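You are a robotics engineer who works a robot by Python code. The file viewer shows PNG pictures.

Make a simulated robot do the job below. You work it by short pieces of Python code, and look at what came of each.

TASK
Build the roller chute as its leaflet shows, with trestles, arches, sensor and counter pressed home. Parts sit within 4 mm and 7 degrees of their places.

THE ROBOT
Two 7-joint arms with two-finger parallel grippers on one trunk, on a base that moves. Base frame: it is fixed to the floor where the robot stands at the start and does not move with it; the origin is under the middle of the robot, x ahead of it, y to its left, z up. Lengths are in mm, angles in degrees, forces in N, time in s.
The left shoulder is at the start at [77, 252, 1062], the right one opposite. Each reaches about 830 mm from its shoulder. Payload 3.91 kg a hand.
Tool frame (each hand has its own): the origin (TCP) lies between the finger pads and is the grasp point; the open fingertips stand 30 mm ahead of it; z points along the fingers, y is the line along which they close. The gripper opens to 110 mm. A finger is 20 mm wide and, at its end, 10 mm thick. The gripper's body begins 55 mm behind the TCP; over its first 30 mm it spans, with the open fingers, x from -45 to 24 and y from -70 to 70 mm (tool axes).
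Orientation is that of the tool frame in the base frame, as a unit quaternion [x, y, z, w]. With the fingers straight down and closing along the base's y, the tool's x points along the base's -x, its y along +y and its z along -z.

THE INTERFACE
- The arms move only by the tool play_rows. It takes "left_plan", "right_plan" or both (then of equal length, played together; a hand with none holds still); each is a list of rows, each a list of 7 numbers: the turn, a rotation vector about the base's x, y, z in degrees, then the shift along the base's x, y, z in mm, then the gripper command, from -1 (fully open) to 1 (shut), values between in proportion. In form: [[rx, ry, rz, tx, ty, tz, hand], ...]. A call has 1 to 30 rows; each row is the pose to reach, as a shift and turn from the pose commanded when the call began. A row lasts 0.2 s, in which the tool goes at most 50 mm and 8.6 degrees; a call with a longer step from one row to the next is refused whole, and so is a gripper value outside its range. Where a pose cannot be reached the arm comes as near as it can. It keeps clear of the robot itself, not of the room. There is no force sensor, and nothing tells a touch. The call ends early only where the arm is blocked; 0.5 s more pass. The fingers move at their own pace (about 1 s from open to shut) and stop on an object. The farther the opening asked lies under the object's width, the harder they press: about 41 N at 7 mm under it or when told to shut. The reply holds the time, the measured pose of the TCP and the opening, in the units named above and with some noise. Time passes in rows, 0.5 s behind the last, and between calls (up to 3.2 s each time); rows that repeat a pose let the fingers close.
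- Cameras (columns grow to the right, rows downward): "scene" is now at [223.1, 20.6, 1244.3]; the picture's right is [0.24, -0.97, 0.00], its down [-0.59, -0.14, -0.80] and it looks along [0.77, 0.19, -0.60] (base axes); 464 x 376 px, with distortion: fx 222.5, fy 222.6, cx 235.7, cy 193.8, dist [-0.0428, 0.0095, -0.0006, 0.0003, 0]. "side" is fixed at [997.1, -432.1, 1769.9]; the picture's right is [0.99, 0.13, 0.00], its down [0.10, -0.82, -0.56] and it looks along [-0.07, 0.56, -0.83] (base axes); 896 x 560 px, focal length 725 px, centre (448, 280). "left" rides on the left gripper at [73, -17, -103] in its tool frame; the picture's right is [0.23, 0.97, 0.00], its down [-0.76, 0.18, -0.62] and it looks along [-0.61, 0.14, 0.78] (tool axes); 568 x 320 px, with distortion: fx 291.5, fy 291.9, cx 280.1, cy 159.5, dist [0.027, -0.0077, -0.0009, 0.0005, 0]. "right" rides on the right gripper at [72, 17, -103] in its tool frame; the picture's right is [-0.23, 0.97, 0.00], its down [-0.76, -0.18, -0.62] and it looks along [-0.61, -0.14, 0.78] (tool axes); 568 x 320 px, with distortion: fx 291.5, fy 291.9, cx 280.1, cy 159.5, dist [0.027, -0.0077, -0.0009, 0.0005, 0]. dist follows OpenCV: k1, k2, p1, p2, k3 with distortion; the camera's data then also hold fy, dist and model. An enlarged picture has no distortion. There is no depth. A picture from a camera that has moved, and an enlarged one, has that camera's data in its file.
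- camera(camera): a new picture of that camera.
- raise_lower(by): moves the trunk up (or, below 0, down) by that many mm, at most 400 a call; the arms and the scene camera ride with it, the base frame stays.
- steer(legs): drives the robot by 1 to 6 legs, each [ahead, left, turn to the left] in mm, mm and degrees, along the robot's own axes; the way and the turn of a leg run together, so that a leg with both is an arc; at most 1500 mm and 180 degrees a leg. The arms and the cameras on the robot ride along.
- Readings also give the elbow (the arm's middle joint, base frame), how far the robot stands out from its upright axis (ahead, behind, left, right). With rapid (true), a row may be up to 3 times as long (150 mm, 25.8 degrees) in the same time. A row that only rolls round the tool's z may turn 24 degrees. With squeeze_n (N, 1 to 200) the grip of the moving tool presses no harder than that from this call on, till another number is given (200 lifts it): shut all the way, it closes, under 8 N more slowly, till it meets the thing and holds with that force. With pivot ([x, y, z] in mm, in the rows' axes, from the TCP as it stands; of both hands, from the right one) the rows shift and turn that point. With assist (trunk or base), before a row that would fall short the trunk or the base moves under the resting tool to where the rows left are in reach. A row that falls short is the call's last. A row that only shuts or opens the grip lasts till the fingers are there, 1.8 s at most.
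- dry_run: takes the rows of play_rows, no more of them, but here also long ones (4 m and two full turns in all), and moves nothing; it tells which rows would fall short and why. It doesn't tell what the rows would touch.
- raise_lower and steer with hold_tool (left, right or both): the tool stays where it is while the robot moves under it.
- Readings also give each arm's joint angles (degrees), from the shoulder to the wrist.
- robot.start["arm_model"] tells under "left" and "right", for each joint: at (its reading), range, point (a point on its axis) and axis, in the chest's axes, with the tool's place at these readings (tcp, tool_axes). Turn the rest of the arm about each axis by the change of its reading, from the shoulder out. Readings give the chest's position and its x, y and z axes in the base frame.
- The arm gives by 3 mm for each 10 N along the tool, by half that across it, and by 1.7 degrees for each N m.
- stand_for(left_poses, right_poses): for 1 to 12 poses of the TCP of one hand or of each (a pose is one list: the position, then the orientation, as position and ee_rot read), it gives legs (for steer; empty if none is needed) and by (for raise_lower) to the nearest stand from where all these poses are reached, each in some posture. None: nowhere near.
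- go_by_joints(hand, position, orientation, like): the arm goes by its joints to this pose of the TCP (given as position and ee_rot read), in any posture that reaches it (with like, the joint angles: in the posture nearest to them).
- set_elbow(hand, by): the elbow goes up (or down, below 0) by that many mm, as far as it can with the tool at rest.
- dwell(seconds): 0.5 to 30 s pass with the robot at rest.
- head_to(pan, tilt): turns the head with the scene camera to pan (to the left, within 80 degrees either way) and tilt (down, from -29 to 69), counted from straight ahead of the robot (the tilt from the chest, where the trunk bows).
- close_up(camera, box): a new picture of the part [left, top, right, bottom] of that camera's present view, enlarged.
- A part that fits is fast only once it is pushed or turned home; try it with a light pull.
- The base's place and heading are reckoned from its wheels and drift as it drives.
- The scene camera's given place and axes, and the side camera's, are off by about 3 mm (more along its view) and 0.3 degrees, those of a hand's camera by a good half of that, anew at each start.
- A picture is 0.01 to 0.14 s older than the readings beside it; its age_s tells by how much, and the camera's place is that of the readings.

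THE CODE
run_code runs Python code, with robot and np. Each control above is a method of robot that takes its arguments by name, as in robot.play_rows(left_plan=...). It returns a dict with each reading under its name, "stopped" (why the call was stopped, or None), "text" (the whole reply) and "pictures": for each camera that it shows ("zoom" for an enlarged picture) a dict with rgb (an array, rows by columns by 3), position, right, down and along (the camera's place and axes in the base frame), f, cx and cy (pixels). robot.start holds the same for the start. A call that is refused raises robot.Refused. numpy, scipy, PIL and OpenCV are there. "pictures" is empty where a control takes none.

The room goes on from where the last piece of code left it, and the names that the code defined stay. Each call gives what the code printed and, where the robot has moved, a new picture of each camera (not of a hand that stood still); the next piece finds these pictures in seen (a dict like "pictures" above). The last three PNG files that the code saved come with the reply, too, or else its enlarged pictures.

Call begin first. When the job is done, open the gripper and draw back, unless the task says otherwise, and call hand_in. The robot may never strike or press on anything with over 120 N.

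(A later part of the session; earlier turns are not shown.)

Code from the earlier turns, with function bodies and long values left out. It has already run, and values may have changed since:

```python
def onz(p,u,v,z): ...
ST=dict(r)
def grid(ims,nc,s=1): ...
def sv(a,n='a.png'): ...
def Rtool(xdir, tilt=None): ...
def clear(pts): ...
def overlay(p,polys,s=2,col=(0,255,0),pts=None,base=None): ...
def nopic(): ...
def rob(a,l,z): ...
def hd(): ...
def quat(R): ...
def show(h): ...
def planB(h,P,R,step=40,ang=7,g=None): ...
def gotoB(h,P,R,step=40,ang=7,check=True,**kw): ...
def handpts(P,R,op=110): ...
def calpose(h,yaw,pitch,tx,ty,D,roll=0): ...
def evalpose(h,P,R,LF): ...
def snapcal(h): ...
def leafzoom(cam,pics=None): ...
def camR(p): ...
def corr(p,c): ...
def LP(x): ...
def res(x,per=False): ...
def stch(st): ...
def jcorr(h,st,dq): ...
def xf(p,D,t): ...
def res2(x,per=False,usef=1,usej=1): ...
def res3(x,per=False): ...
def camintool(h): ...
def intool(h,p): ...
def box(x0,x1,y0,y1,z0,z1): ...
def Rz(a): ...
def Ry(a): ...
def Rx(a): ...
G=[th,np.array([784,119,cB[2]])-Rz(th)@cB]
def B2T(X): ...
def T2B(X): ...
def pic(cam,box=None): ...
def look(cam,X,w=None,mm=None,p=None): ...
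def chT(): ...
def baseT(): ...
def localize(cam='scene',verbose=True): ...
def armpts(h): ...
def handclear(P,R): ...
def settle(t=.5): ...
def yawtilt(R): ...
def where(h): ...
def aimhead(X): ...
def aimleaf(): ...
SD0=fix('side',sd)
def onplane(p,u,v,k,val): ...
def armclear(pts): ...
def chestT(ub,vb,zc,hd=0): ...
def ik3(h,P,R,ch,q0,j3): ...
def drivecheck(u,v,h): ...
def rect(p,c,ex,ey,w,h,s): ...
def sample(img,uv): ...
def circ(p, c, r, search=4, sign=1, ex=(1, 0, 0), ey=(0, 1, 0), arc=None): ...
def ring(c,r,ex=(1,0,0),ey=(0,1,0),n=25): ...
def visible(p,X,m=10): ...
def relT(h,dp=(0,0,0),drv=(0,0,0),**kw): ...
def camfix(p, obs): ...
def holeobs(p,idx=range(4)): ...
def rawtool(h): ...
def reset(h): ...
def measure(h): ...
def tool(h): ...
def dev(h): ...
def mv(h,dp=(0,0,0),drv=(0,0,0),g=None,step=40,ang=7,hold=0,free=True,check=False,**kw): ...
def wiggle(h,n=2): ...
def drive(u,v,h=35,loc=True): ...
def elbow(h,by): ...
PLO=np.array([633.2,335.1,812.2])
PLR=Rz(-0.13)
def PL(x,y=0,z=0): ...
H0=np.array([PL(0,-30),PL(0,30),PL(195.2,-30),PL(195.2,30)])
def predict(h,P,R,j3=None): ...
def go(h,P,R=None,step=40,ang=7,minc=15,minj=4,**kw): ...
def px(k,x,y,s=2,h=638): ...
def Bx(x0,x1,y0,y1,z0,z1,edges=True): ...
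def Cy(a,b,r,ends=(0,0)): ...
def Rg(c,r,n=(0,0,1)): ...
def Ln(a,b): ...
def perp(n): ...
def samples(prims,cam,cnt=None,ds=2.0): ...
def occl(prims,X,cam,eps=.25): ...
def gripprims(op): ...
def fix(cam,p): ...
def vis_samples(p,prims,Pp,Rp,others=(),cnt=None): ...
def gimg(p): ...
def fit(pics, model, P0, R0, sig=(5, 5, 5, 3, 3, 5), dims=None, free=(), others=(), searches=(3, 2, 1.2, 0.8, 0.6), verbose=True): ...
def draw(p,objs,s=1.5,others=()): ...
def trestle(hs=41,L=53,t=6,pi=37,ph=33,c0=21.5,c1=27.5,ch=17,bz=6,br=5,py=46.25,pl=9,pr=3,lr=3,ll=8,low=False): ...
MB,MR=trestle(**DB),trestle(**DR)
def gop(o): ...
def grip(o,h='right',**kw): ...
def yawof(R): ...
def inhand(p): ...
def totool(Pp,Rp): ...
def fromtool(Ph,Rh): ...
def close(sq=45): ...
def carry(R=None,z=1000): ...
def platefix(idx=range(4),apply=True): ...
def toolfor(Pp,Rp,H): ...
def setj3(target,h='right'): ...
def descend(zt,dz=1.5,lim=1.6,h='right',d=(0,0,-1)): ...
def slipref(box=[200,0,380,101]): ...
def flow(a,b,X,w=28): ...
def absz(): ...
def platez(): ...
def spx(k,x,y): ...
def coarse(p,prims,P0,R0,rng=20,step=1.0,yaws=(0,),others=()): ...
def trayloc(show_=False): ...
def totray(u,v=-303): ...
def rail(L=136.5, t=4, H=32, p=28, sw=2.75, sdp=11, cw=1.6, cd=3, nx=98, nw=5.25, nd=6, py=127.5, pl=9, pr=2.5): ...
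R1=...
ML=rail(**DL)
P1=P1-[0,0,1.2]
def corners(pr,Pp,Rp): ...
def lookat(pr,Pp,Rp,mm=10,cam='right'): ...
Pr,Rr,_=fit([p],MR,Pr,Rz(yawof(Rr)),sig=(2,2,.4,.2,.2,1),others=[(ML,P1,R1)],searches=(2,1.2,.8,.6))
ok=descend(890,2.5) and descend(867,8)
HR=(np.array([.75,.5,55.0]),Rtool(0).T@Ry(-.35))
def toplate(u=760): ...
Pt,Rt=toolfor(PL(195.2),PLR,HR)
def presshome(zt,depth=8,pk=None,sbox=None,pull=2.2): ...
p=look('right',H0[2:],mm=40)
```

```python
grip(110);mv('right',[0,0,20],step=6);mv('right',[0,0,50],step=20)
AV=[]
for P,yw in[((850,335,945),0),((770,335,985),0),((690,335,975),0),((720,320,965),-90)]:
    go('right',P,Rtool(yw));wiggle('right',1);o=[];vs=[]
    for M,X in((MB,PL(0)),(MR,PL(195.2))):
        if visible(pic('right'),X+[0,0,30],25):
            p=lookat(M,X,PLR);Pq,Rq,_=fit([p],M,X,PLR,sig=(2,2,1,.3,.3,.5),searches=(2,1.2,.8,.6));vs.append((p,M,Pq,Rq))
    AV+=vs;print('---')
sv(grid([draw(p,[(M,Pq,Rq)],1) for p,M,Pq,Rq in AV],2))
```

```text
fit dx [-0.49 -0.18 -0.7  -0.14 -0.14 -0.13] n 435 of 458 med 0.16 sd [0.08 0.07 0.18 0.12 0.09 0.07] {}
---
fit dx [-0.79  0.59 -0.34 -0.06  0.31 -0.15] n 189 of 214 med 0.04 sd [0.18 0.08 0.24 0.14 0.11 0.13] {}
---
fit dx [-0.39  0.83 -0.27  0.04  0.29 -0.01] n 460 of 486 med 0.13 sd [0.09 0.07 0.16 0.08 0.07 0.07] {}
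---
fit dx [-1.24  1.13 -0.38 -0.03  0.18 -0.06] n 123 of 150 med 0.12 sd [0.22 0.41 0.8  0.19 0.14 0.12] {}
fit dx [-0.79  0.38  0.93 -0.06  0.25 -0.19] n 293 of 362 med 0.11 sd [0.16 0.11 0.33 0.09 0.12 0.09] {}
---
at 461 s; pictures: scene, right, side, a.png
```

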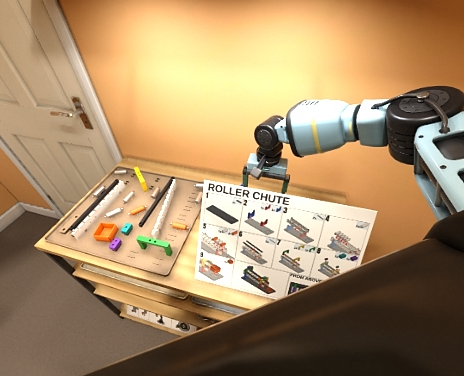

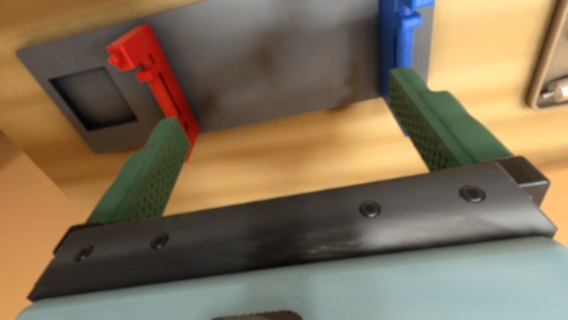

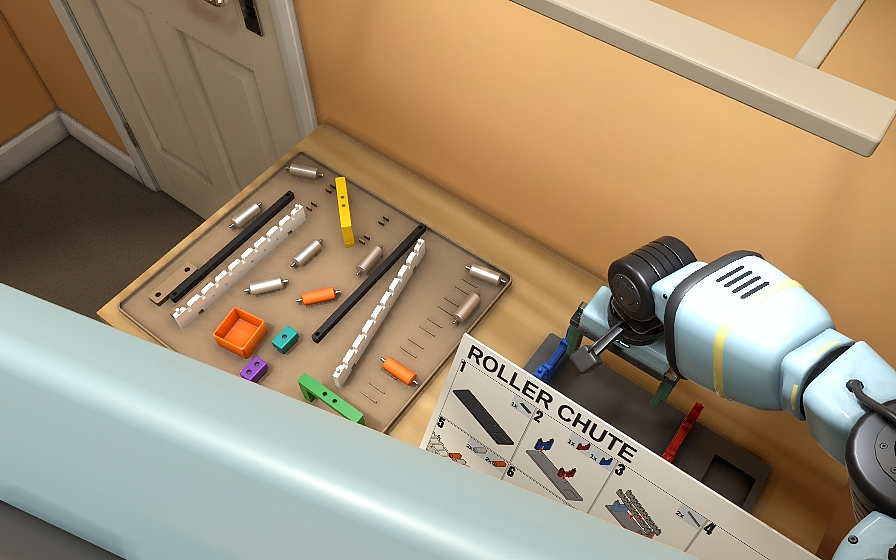

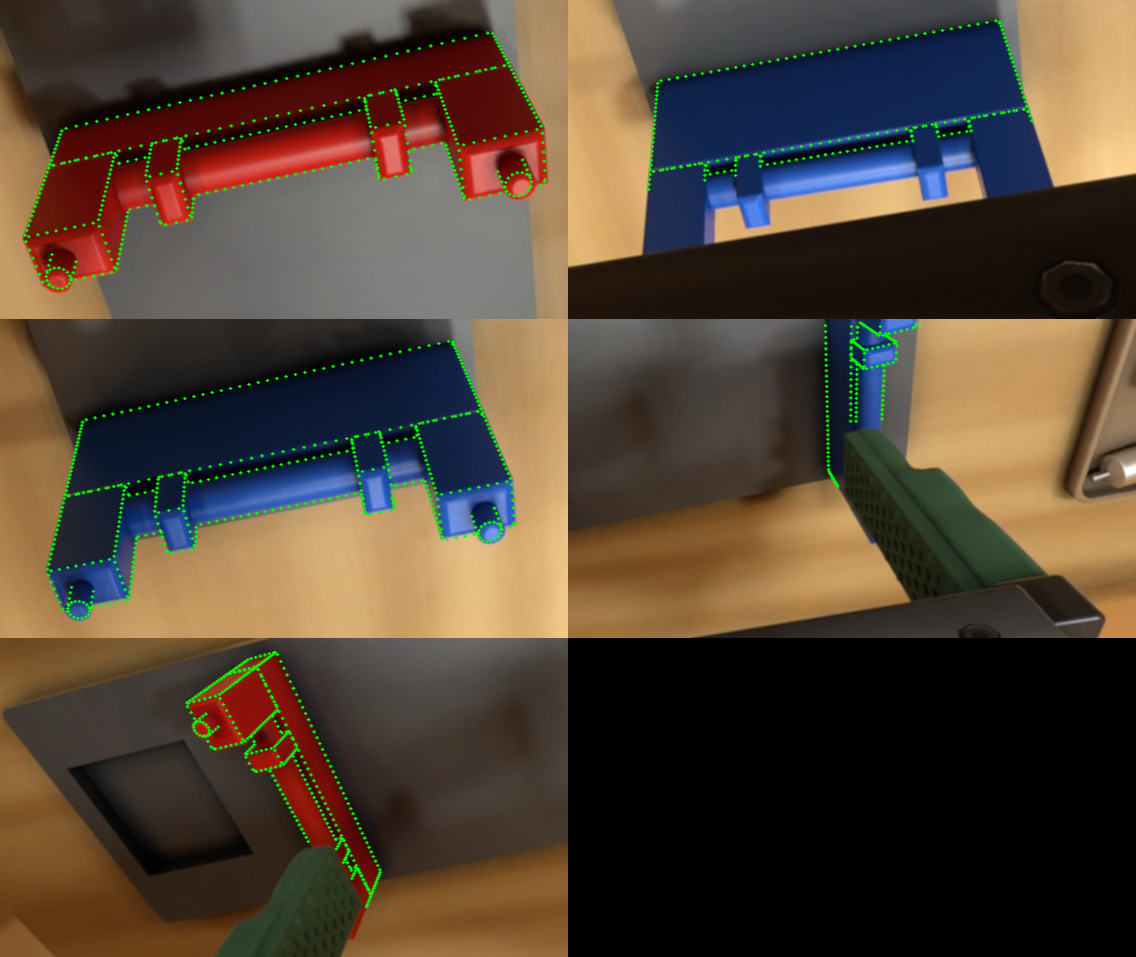

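```python
PLO[2]=811.9;H0[:,2]=811.9
G[1]=G[1]+[.6,-.5,0]
carry(Rtool(-90));totray(150)
grip(30)
go('right',[P1[0]+.7,P1[1]-25,945],Rtool(-91.25));wiggle('right',1)
p=lookat(ML,P1,R1,mm=0)
def refit(p,M,P,R,sig=(2,2,.5,.2,.2,1),others=(),searches=(2.5,1.5,1,.6)):
    P,R,_=fit(p if isinstance(p,list) else [p],M,P,Rz(yawof(R)),sig=sig,others=others,searches=searches);print(P,'yaw %.2f'%yawof(R));return P,R
P1,R1=refit(p,ML,P1,R1);where('right')
sv(draw(p,[(ML,P1,R1)],1.6))
```

```text
coarse 0.29 (next 0.14) [15. -7.] 0
fit dx [ 0.53  0.08 -0.01 -0.    0.   -0.36] n 180 of 283 med 0.17 sd [0.28 0.28 0.05 0.02 0.02 0.05] {}
trayloc [15.53 -6.92] 0.36 base [ 146.49 -301.89   34.59]
fit dx [ 1.06  0.42  0.35 -0.43 -0.09 -0.13] n 200 of 363 med 0.08 sd [0.23 0.09 0.36 0.16 0.16 0.04] {}
[133.41 205.22 802.09] yaw 88.62
right [134.4  179.13 944.6 ] ypr [-91.13, 0.15, 0.03] open 29.7 q [105, 49, -123, 110, 86, -63, 96] elb [ 408.  172. 1275.] clr 135
at 478 s; pictures: scene, right, left, side, a.png
```

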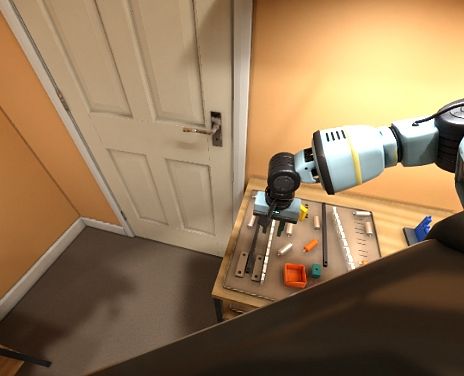

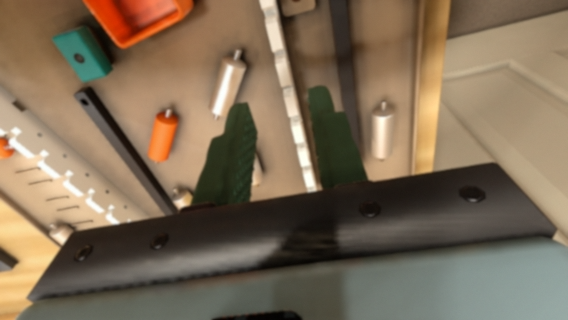

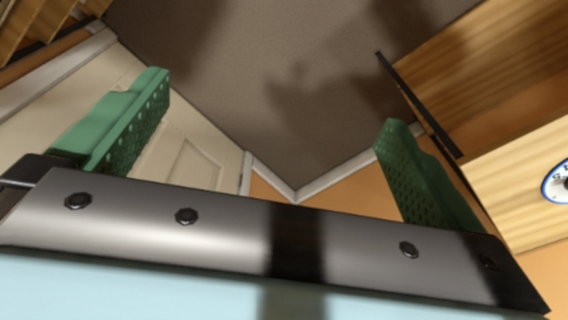

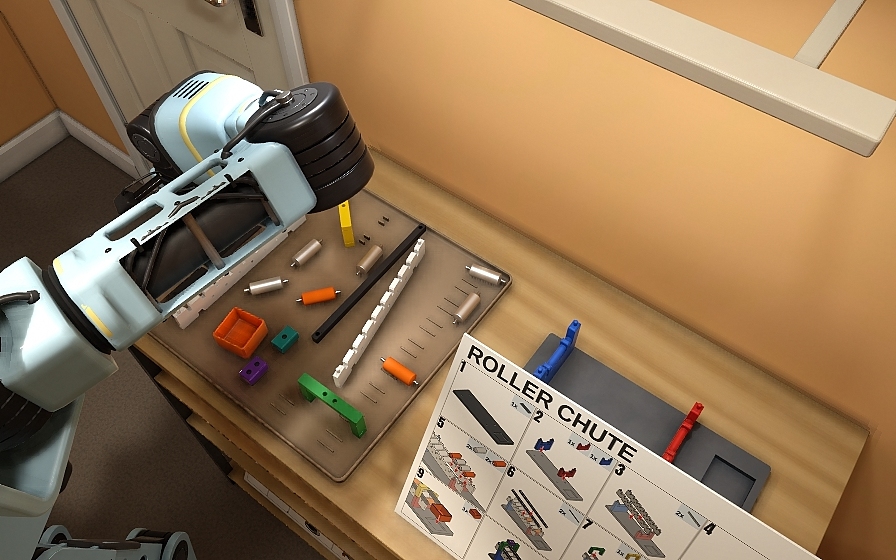

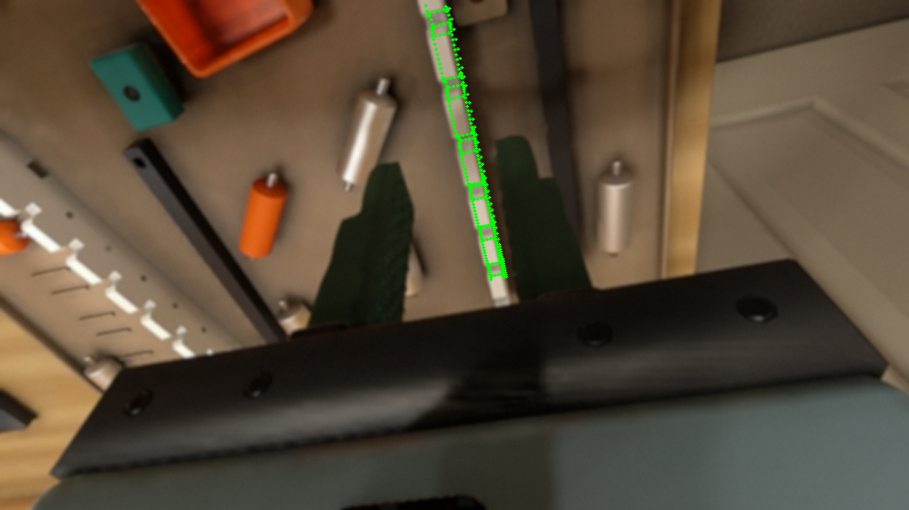

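```python
def lookat(pr,Pp,Rp,mm=10,cam='right',others=()):
    p=pic(cam);W,_,v,_=vis_samples(p,pr,Pp,Rp,others)
    if v.sum()<5: return None
    return look(cam,W[v],mm=mm,p=p)
YO=np.array([0,.65,0])
def grasp(Pc,yaw,ztcp,zc,fast=15):
    R=Rtool(yaw);P=np.r_[Pc[:2],ztcp]-R@YO
    go('right',np.r_[P[:2],zc],R,step=20)
    return descend(ztcp,fast)
def heldfit(M,H,sig=(1.5,1.5,1.5,1,1,1),boxes=None,searches=(2.5,1.5,1,.6)):
    ph=[inhand(pic('right',b)) for b in boxes] if boxes else [inhand(lookat(M,*fromtool(*H),mm=4))]
    print('held before',H[0]);H=fit(ph,M,*H,sig=sig,searches=searches)[:2];print('held',H[0],H[1].round(4).tolist());return H,ph
if grasp(P1,yawof(R1)-180,843,875,8):
    close(20);close(200);H1=totool(P1,R1)
    mv('right',[0,0,12],step=4);mv('right',[0,0,90],step=20)
    H1,ph=heldfit(ML,H1,sig=(1.5,1,.7,.5,.3,.5),boxes=[[200,0,380,101],[200,85,380,186]])
    sv(grid([draw(q,[(ML,*H1)],1.3) for q in ph],2))
```

```text
24.1:(-1.8 -0.5 0.1|-0.0 -0.1) 16.1:(0.1 -0.9 0.4|-0.0 -0.1) 8.1:(-0.9 0.1 0.9|-0.0 -0.1) 0.1:(-0.9 -0.2 0.1|0.0 -0.0) 0.0:(-0.9 -0.1 0.3|0.0 -0.0)
closed: opening 7.8 dev [-0.83 -0.09  0.33] [ 0.04 -0.01 -0.09]
closed: opening 7.8 dev [-0.82 -0.1   0.37] [ 0.03 -0.01 -0.1 ]
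held before [ 0.01  0.44 40.91]
fit dx [-0.53  0.26  1.23  0.43  0.06 -0.03] n 118 of 138 med 0.10 sd [0.26 0.15 0.46 0.25 0.28 0.13] {}
held [ 0.55  0.7  39.68] [[-1.0, 0.0011, 0.0005], [0.0011, 1.0, -0.0015], [-0.0005, -0.0015, -1.0]]
at 493 s; pictures: scene, right, side, a.png
```

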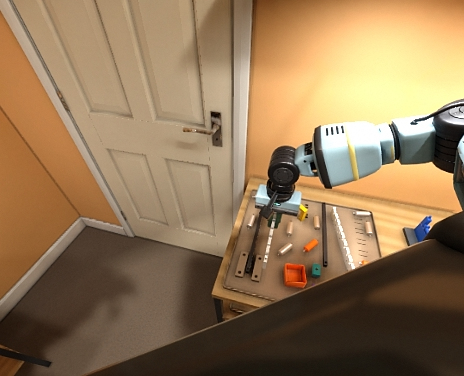

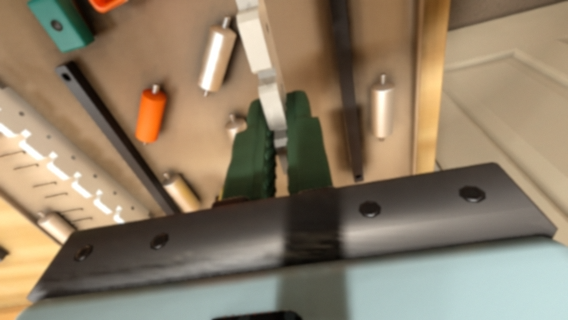

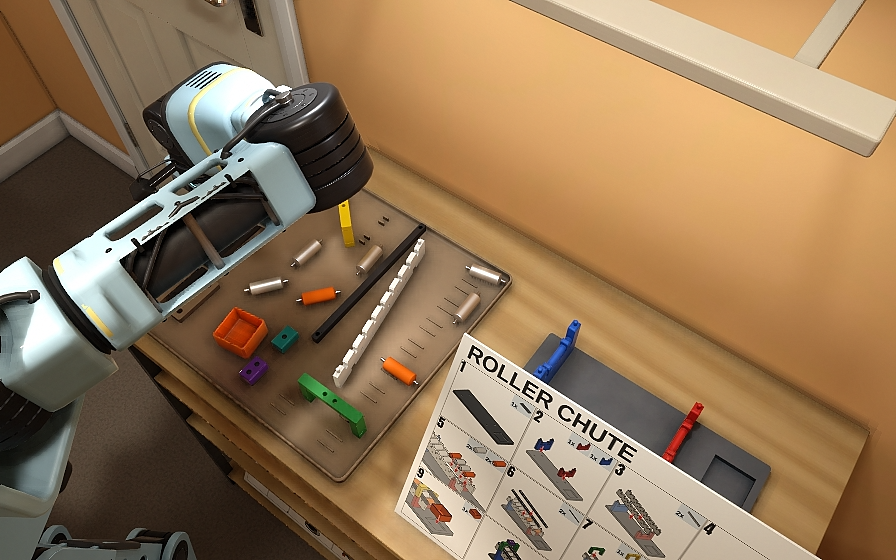

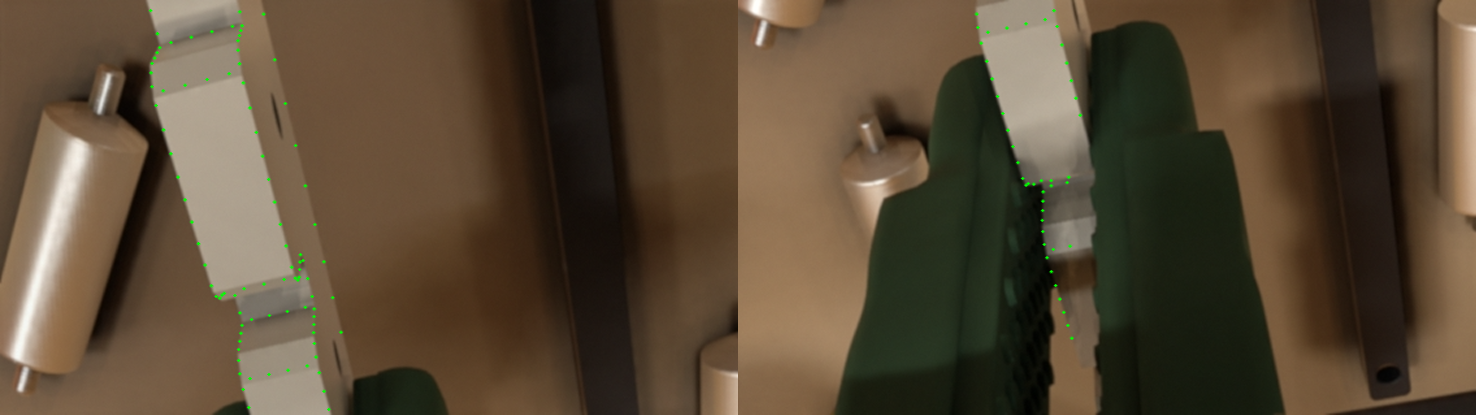

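```python
H1=(np.array([.4,.7,40.2]),Rtool(0).T@Rz(180))
SL=np.degrees(np.arctan2(21.5,195.2));CHR=PLR@Ry(SL)
def CH(x,y=0,z=0): return PL(97.6,0,(48.2+26.7)/2)+CHR@np.array([x,y,z],float)
ASM={'blue':(MB,PL(0),PLR),'red':(MR,PL(195.2),PLR)}
def asmfix(keys,held=None,apply=True,mm=8,searches=(2.5,1.5,1,.6),zs=.3):
    res=[];out=[]
    for k in keys:
        M,P,R=ASM[k];oth=[v for kk,v in ASM.items() if kk!=k]+([(held[0],*fromtool(*held[1]))] if held else [])
        p=lookat(M,P,R,mm,others=oth)
        if p is None: print(k,'not visible');continue
        Pq,Rq,_=fit([p],M,P,R,sig=(2,2,zs,.02,.02,.05),others=oth,searches=searches);res.append(Pq-P);out.append(draw(p,[(M,Pq,Rq)],1,oth))
    d=np.mean(res,0);print('asm off',np.round(res,2).tolist())
    if apply: G[1]=G[1]-[d[0],d[1],0]
    return out
carry(Rtool(-90));go('right',tool('right')[0],Rtool(0));toplate(745)
Pt,Rt=toolfor(CH(0,32.3,.25),CHR@Rz(180),H1);print(Pt,yawtilt(Rt))
go('right',Pt+[80,-10,75],Rt);setj3(-130);wiggle('right',1)
o=asmfix(['red'],(ML,H1),apply=False)
go('right',Pt+[-25,-10,65],Rt);wiggle('right',1)
o+=asmfix(['blue'],(ML,H1),apply=False);where('right');print(predict('right',Pt,Rt))
sv(grid(o,2,1.3))
```

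```text
loc 102 [5.14, 0.3, 0.09, 0.0, 0.0, 0.57] px 0.09 base [ 751.47 -306.01   34.46]
[734.91 367.87 889.6 ] [-0.13  6.29  0.  ]
fit dx [ 0.06 -0.38  0.1  -0.   -0.   -0.03] n 189 of 194 med 0.16 sd [0.07 0.05 0.2  0.02 0.02 0.04] {}
asm off [[0.06, -0.38, 0.1]]
fit dx [-0.22 -0.35  0.05 -0.    0.   -0.  ] n 216 of 233 med 0.11 sd [0.19 0.07 0.23 0.02 0.02 0.05] {}
asm off [[-0.22, -0.35, 0.05]]
right [710.   356.75 954.81] ypr [-0.34, 6.51, -0.08] open 7.8 q [101, 39, -120, 65, 109, -61, -35] elb [ 954.  177. 1260.] clr 98
(array([  92.61,   38.14, -119.6 ,   57.63,  110.2 ,  -55.98,  -41.26]), np.float64(64.53319917039332), np.float64(27.400000000000205), np.float64(4.2309280826537187e-13))
at 516 s; pictures: scene, right, left, side, a.png
```

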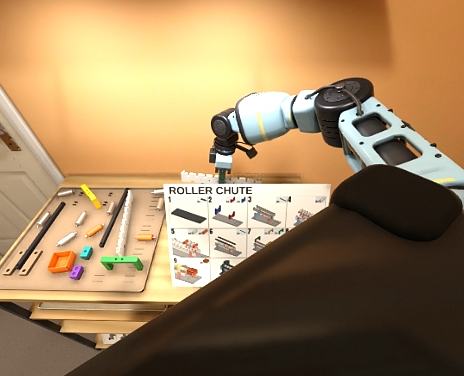

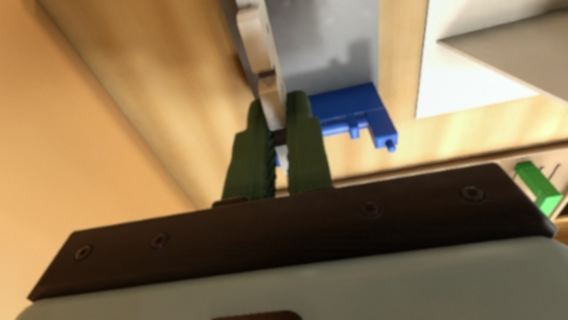

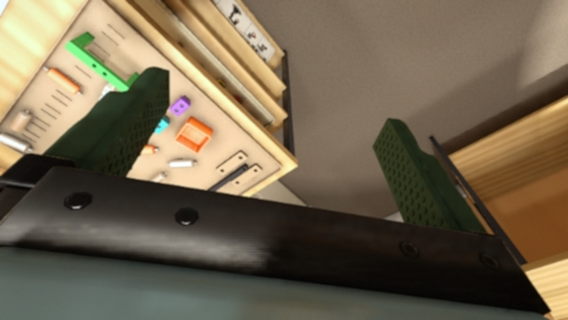

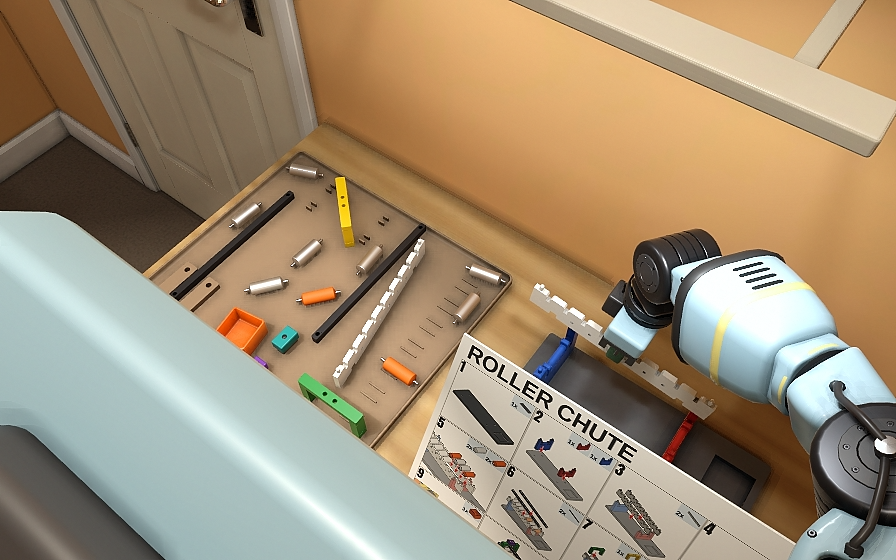

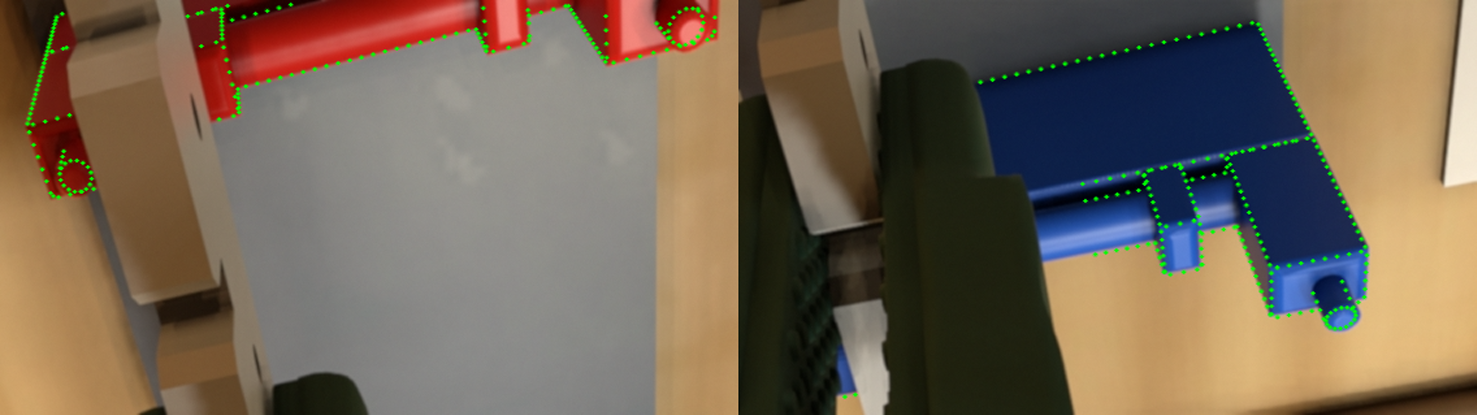

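```python
G[1]=G[1]-[-.1,-.35,0]
Pt,Rt=toolfor(CH(0,32.3,.25),CHR@Rz(180),H1)
go('right',Pt+[0,-2,42],Rt,step=15);wiggle('right',1);go('right',Pt+[0,-2,32],Rt,step=5)
ok=descend(Pt[2]+15,4)
if ok: mv('right',[0,1.8,0],step=1);where('right')
def sideview(X,mm=50): return look('side',X,w=150)
ps=[sideview(CH(-105,32,20)),sideview(CH(105,32,20))]
sv(grid([q['rgb'][80:480,150:750] for q in ps],2))
```

```text
12.9:(-0.3 0.4 -0.1|0.1 0.0) 8.9:(-0.2 0.6 0.5|0.1 0.0) 4.9:(0.1 -0.1 1.2|0.2 0.1) 0.9:(0.0 0.3 0.1|0.1 0.1) 0.0:(0.6 0.3 0.1|0.2 0.0)
right [735.33 367.9  904.65] ypr [-0.15, 6.3, 0.09] open 7.8 q [95, 40, -120, 60, 109, -57, -40] elb [ 956.  176. 1232.] clr 72
at 528 s; pictures: scene, right, side, a.png
```

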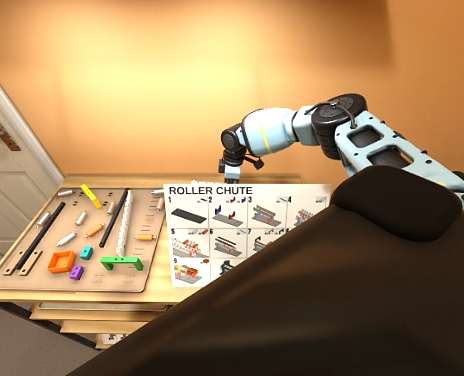

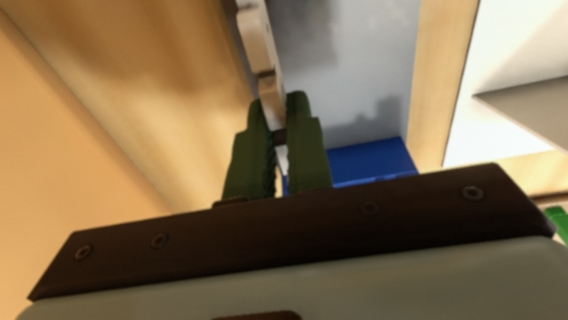

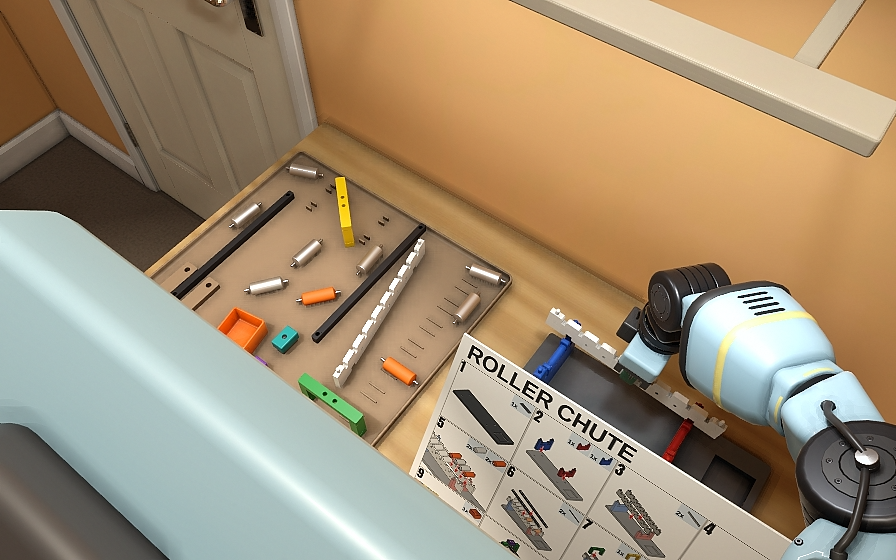

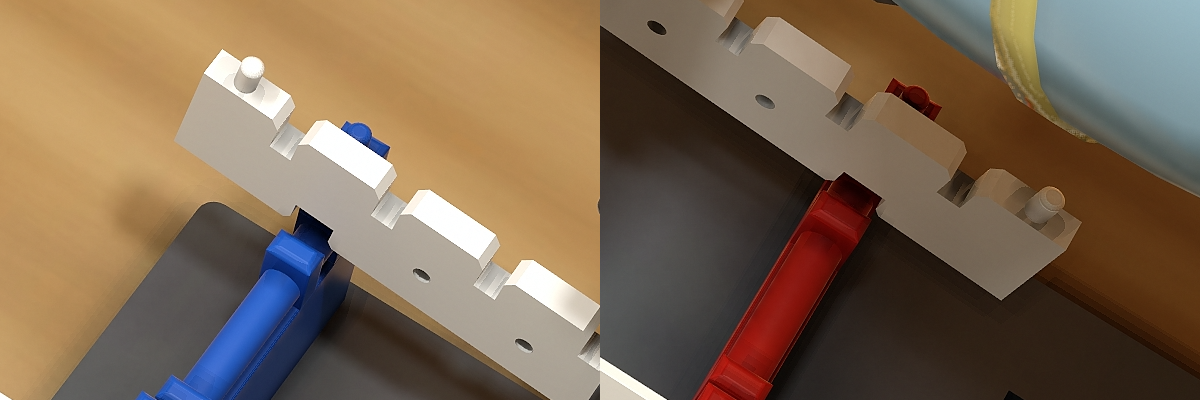

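```python
ok=descend(Pt[2]-3,1.5,lim=1.8);print('abs',absz()-Pt[2],*dev('right'))
ps=[sideview(CH(-105,32,20)),sideview(CH(105,32,20))]
sv(grid([q['rgb'][80:480,150:750] for q in ps],2))
```

```text
16.6:(-0.8 -0.0 0.4|0.1 0.1) 15.1:(-0.4 0.1 0.9|0.0 0.1) 13.6:(-0.1 -0.0 0.2|0.1 0.0) 12.1:(0.5 0.3 0.1|0.1 0.1) 10.6:(0.3 -0.3 1.1|0.1 0.1) 9.1:(-0.7 -0.5 -0.1|0.1 0.1) 7.6:(-0.7 0.1 0.3|0.1 0.2) 6.1:(-0.6 -0.4 0.3|0.2 0.0) 4.6:(-0.1 -0.3 -0.0|0.0 0.0) 3.1:(1.1 -0.2 -0.7|0.1 0.0) 1.6:(0.7 -0.6 0.2|0.0 0.0) 0.1:(0.4 -0.6 1.7|0.1 -0.3) 0.0:(0.5 -0.6 1.7|0.1 -0.3)
abs -1.284814827841842 [ 0.49 -0.57  1.72] [ 0.12 -0.26 -0.03]
at 540 s; pictures: scene, right, side, a.png
```

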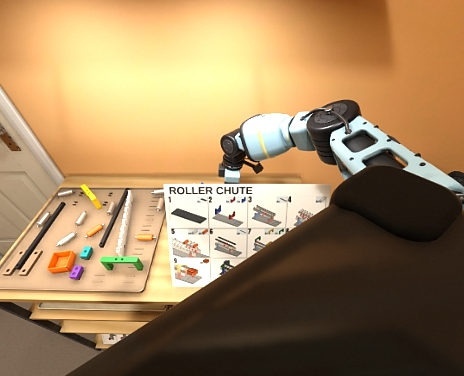

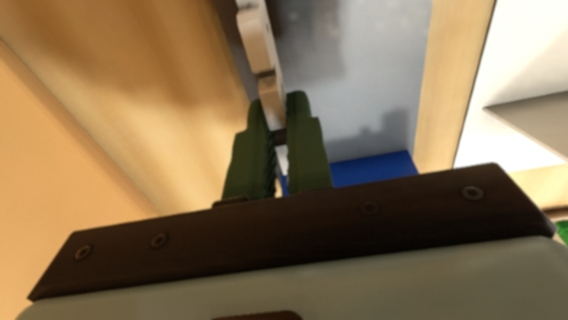

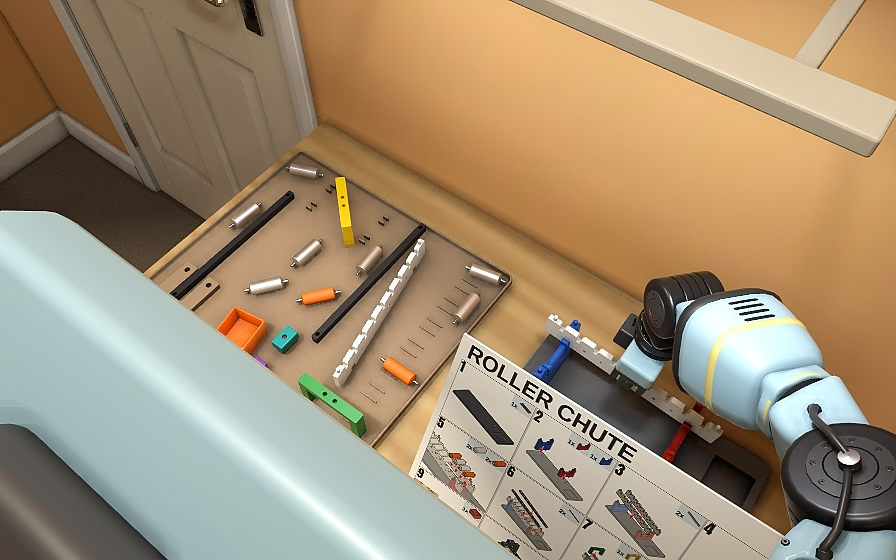

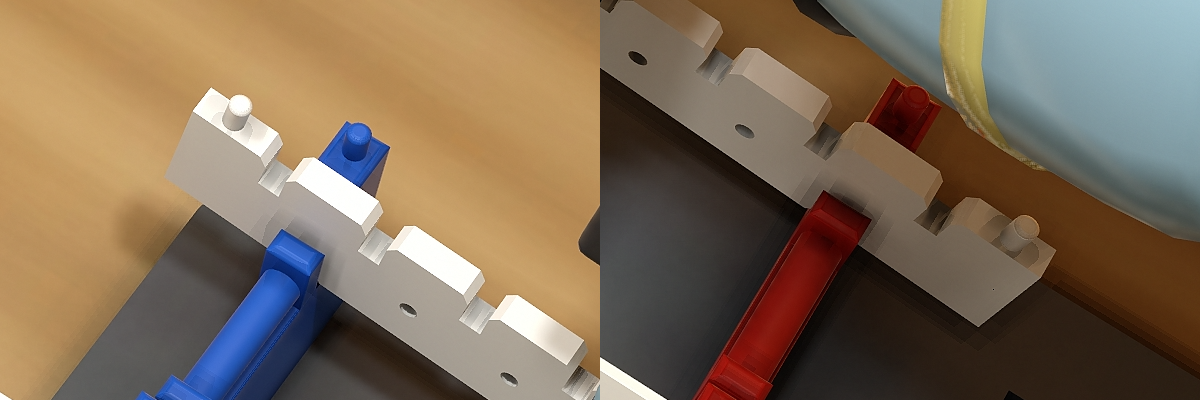

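```python
zs=presshome(Pt[2],4.5,pull=0)
grip(24);mv('right',[0,0,25],step=8);mv('right',[0,0,45],step=20);grip(110)
go('right',[730,335,975],Rtool(-90));wiggle('right',1)
oth=list(ASM.values());p=lookat(ML,CH(0,32.3,-1),CHR,5,others=oth)
Pq,Rq,_=fit([p],ML,CH(0,32.3,-1),CHR,sig=(2,.3,2,.3,.3,.2),others=oth);print(CHR.T@(Pq-CH(0)))
sv(draw(p,[(ML,Pq,Rq)],1.6,oth))
a=onz(SD0,336,376,842);b=onz(SD0,421.5,243,842);print(a,b,np.linalg.norm(a-b))
P2=np.r_[(a+b)[:2]/2,802.2];R2=Rz(np.degrees(np.arctan2(*(b-a)[[1,0]])));print(P2,yawof(R2))
```

```text
press -4.5:-1.77 dev [ 0.06 -0.28  2.73] [ 0.15 -0.27 -0.06] slip 
neutral -2.01
fit dx [ 0.36  0.34  0.6  -0.06 -0.47 -0.2 ] n 377 of 525 med 0.13 sd [0.05 0.11 0.12 0.19 0.07 0.03] {}
[ 0.36 32.64 -0.4 ]
[396.21 135.15 842.  ] [349.29 393.62 842.  ] 262.68694872320077
[372.75 264.39 802.2 ] 100.2881330340056
at 554 s; pictures: scene, right, side, a.png
```

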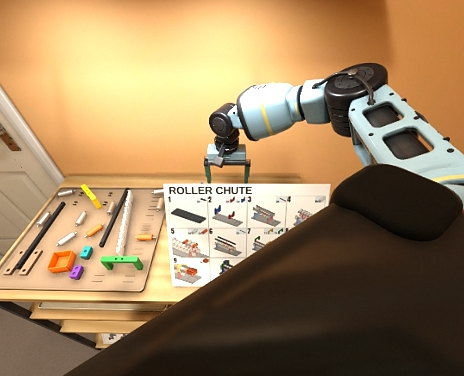

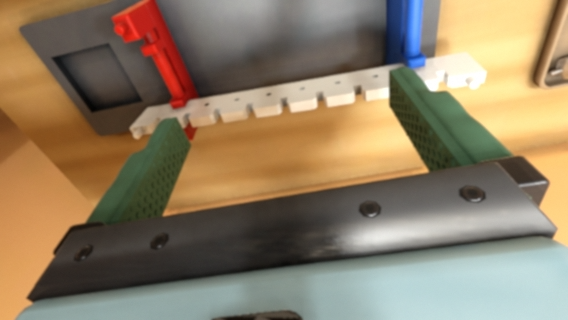

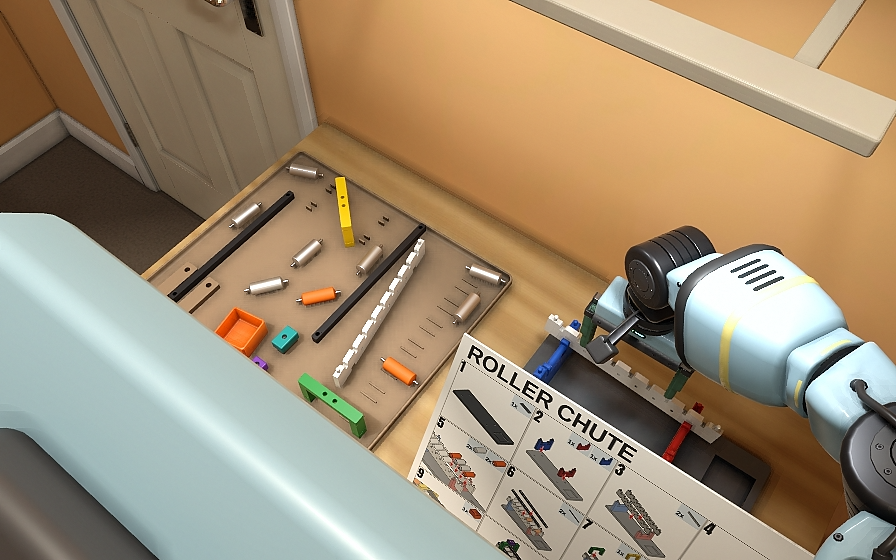

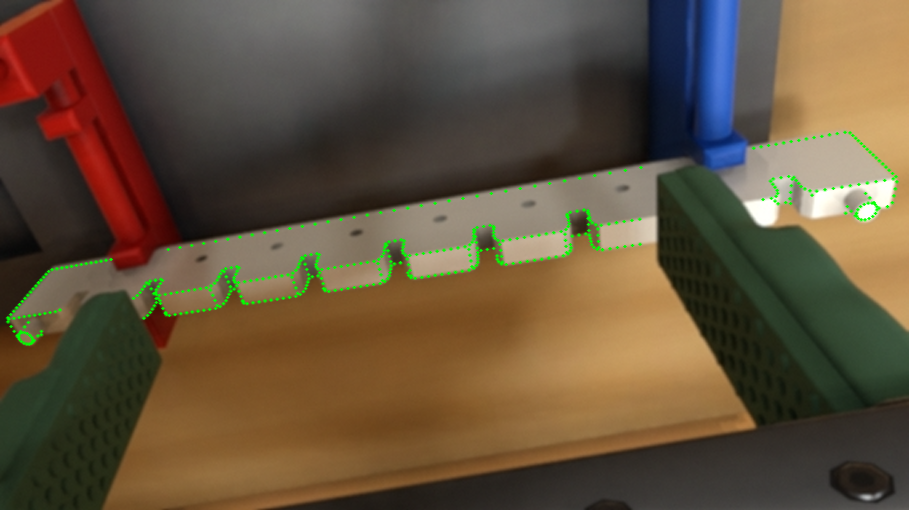

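```python
SL=6.1;CHR=PLR@Ry(SL);RZ=-1.0
ASM['railF']=(ML,CH(0,32.3,RZ),CHR)
carry(Rtool(-90));totray(300)
SS=pic('side')
go('right',[385,215,975],Rtool(-80));wiggle('right',1)
p=lookat(ML,P2,R2,25)
P2,R2=coarse(p,ML,P2,R2,6,1,(-1,0,1));P2,R2=refit(p,ML,P2,R2);where('right')
sv(draw(p,[(ML,P2,R2)],1.6))
```

```text
coarse 0.44 (next 0.23) [5. 1.] 0
fit dx [ 0.22 -0.34 -0.   -0.   -0.   -0.2 ] n 208 of 259 med 0.17 sd [0.28 0.28 0.05 0.02 0.02 0.04] {}
trayloc [5.22 0.66] 0.20 base [ 293.82 -302.29   34.86]
coarse 0.85 (next 0.79) [-4.  6.] 0
fit dx [-0.08 -0.46  0.74 -0.11 -0.04  0.49] n 314 of 397 med 0.10 sd [0.23 0.05 0.34 0.1  0.15 0.03] {}
[369.22 270.39 802.94] yaw 100.78
right [385.2  215.12 974.88] ypr [-80.16, 0.08, -0.1] open 109.8 q [112, 68, -124, 114, 86, -69, 70] elb [ 661.  137. 1278.] clr 96
at 567 s; pictures: scene, right, left, side, a.png
```

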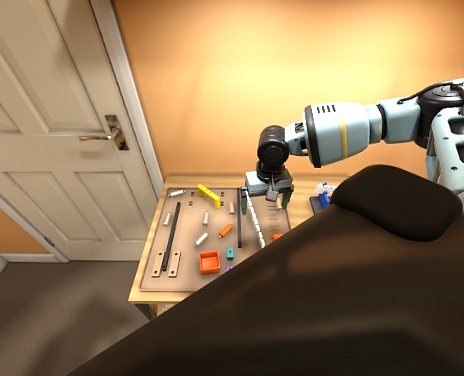

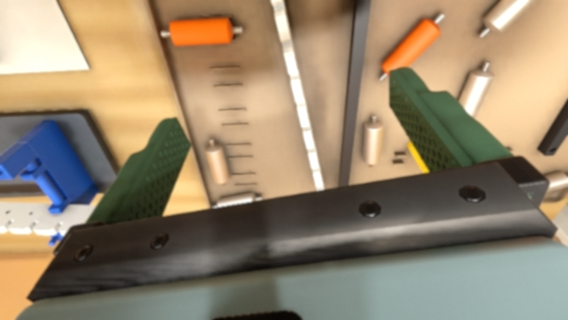

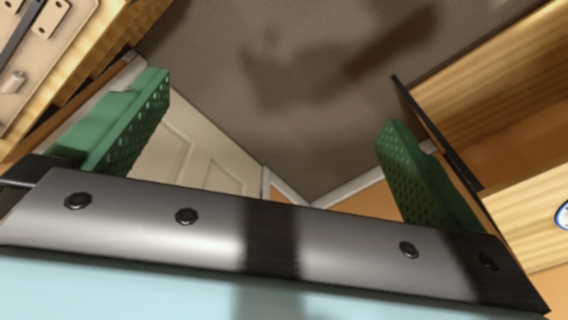

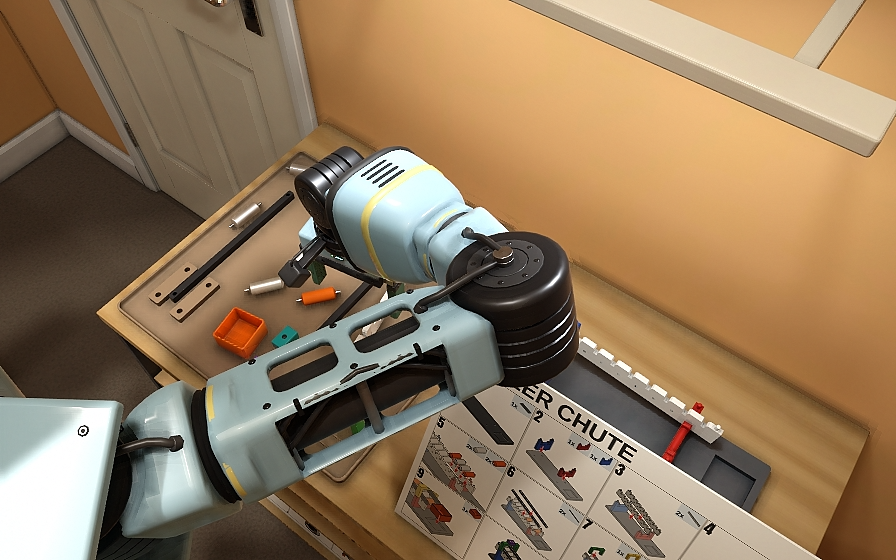

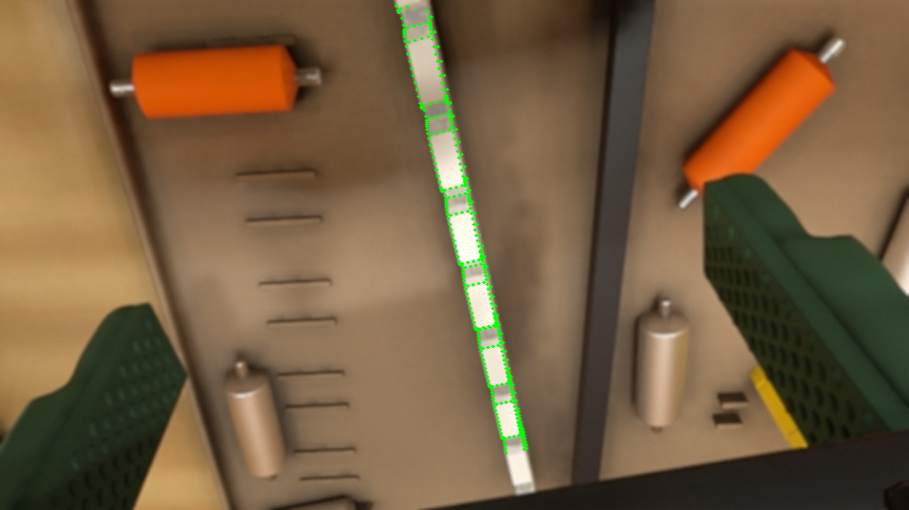

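```python
go('right',[385,270,985],Rtool(5));wiggle('right',1)
p2=lookat(ML,P2,R2,10);P2,R2=refit([p,p2],ML,P2,R2)
sv(draw(p2,[(ML,P2,R2)],1.8))
```

```text
fit dx [-0.32 -0.06  0.51 -0.26  0.19 -0.04] n 882 of 1074 med 0.13 sd [0.04 0.04 0.07 0.08 0.06 0.02] {}
[369.34 270.08 803.45] yaw 100.74
at 573 s; pictures: scene, right, side, a.png
```

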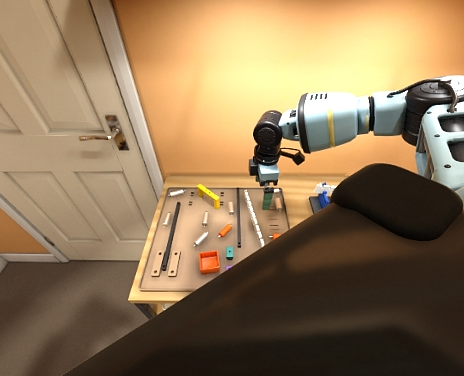

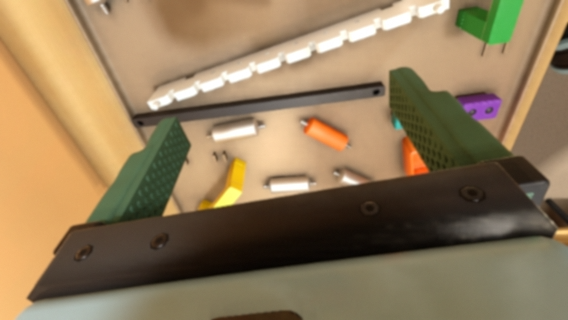

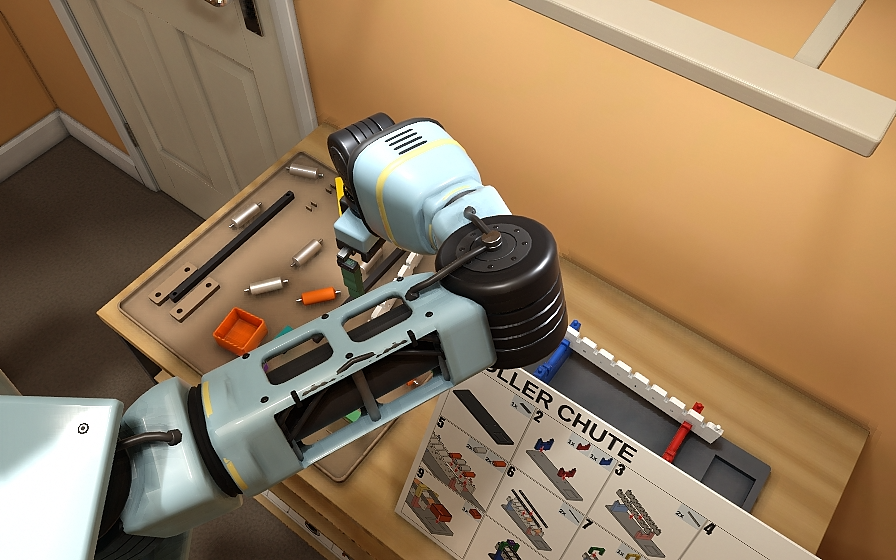

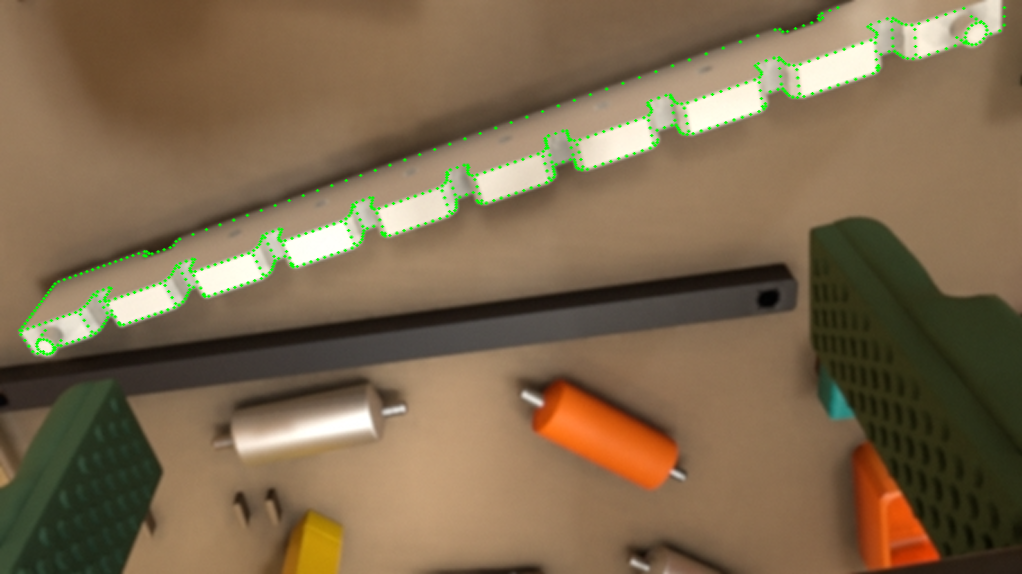

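```python
grip(26);go('right',[370,270,940],Rtool(yawof(R2)-180));setj3(-132)
if grasp(P2,yawof(R2)-180,844,876,8):
    close(20);close(200);H2=totool(P2,R2)
    mv('right',[0,0,12],step=4);mv('right',[0,0,90],step=20)
    H2,ph=heldfit(ML,H2,sig=(1.5,1,.7,.5,.3,.5),boxes=[[200,0,380,101],[200,85,380,186]])
    sv(grid([draw(q,[(ML,*H2)],1) for q in ph],2),'b.png')
    carry(Rtool(-80));go('right',tool('right')[0],Rtool(0));toplate(745)
    Pt,Rt=toolfor(CH(0,-32.3,RZ),CHR@Rz(180),H2);print(Pt,yawtilt(Rt))
    go('right',Pt+[80,10,75],Rt);setj3(-130);wiggle('right',1)
    o=asmfix(['red'],(ML,H2),apply=False)
    go('right',Pt+[-25,10,65],Rt);wiggle('right',1)
    o+=asmfix(['blue'],(ML,H2),apply=False);where('right');print(predict('right',Pt,Rt))
    sv(grid(o,2,1))
```

```text
23.7:(1.3 0.1 0.9|0.0 -0.2) 15.7:(0.4 0.1 8.9|0.2 -0.8)
CONTACT [0.41 0.07 8.9 ] [ 0.21 -0.78 -0.17]
at 584 s; pictures: scene, right, side
```

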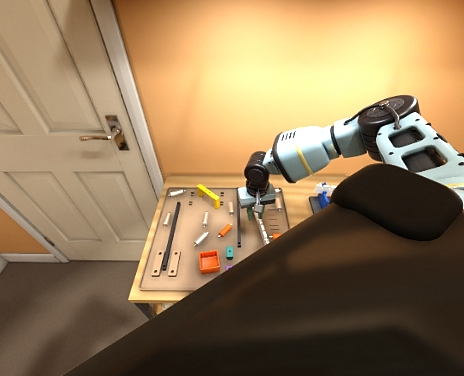

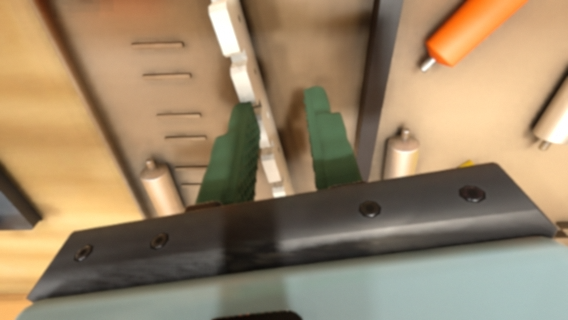

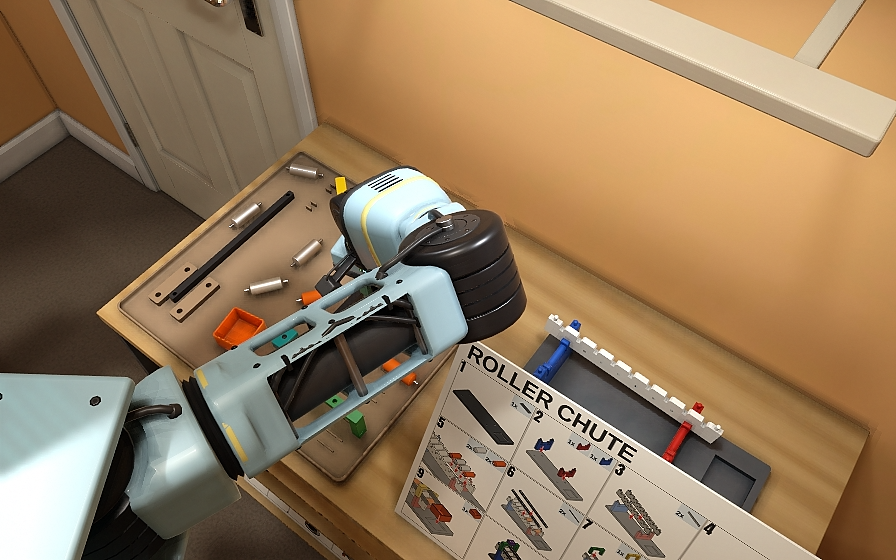

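```python
pc=pic('right')
mv('right',[0,0,9],free=False,step=3);mv('right',[0,0,50],step=10);where('right');print(ST['robot x, y, heading'],baseT(),chT()[0],P2,yawof(R2))
p=pic('right',[130,0,450,180]);sv(draw(p,[(ML,P2,R2)],1.8))
```

```text
right [370.41 269.94 918.71] ypr [-79.47, -0.04, 0.02] open 25.6 q [101, 59, -122, 96, 89, -61, 61] elb [ 618.  156. 1256.] clr 82
[489.6, -324.2, 89.3] [ 293.82 -302.29   34.86] [ 306.02 -317.29 1261.8 ] [369.34 270.08 803.45] 100.7366485037794
at 587 s; pictures: scene, right, side, a.png
```

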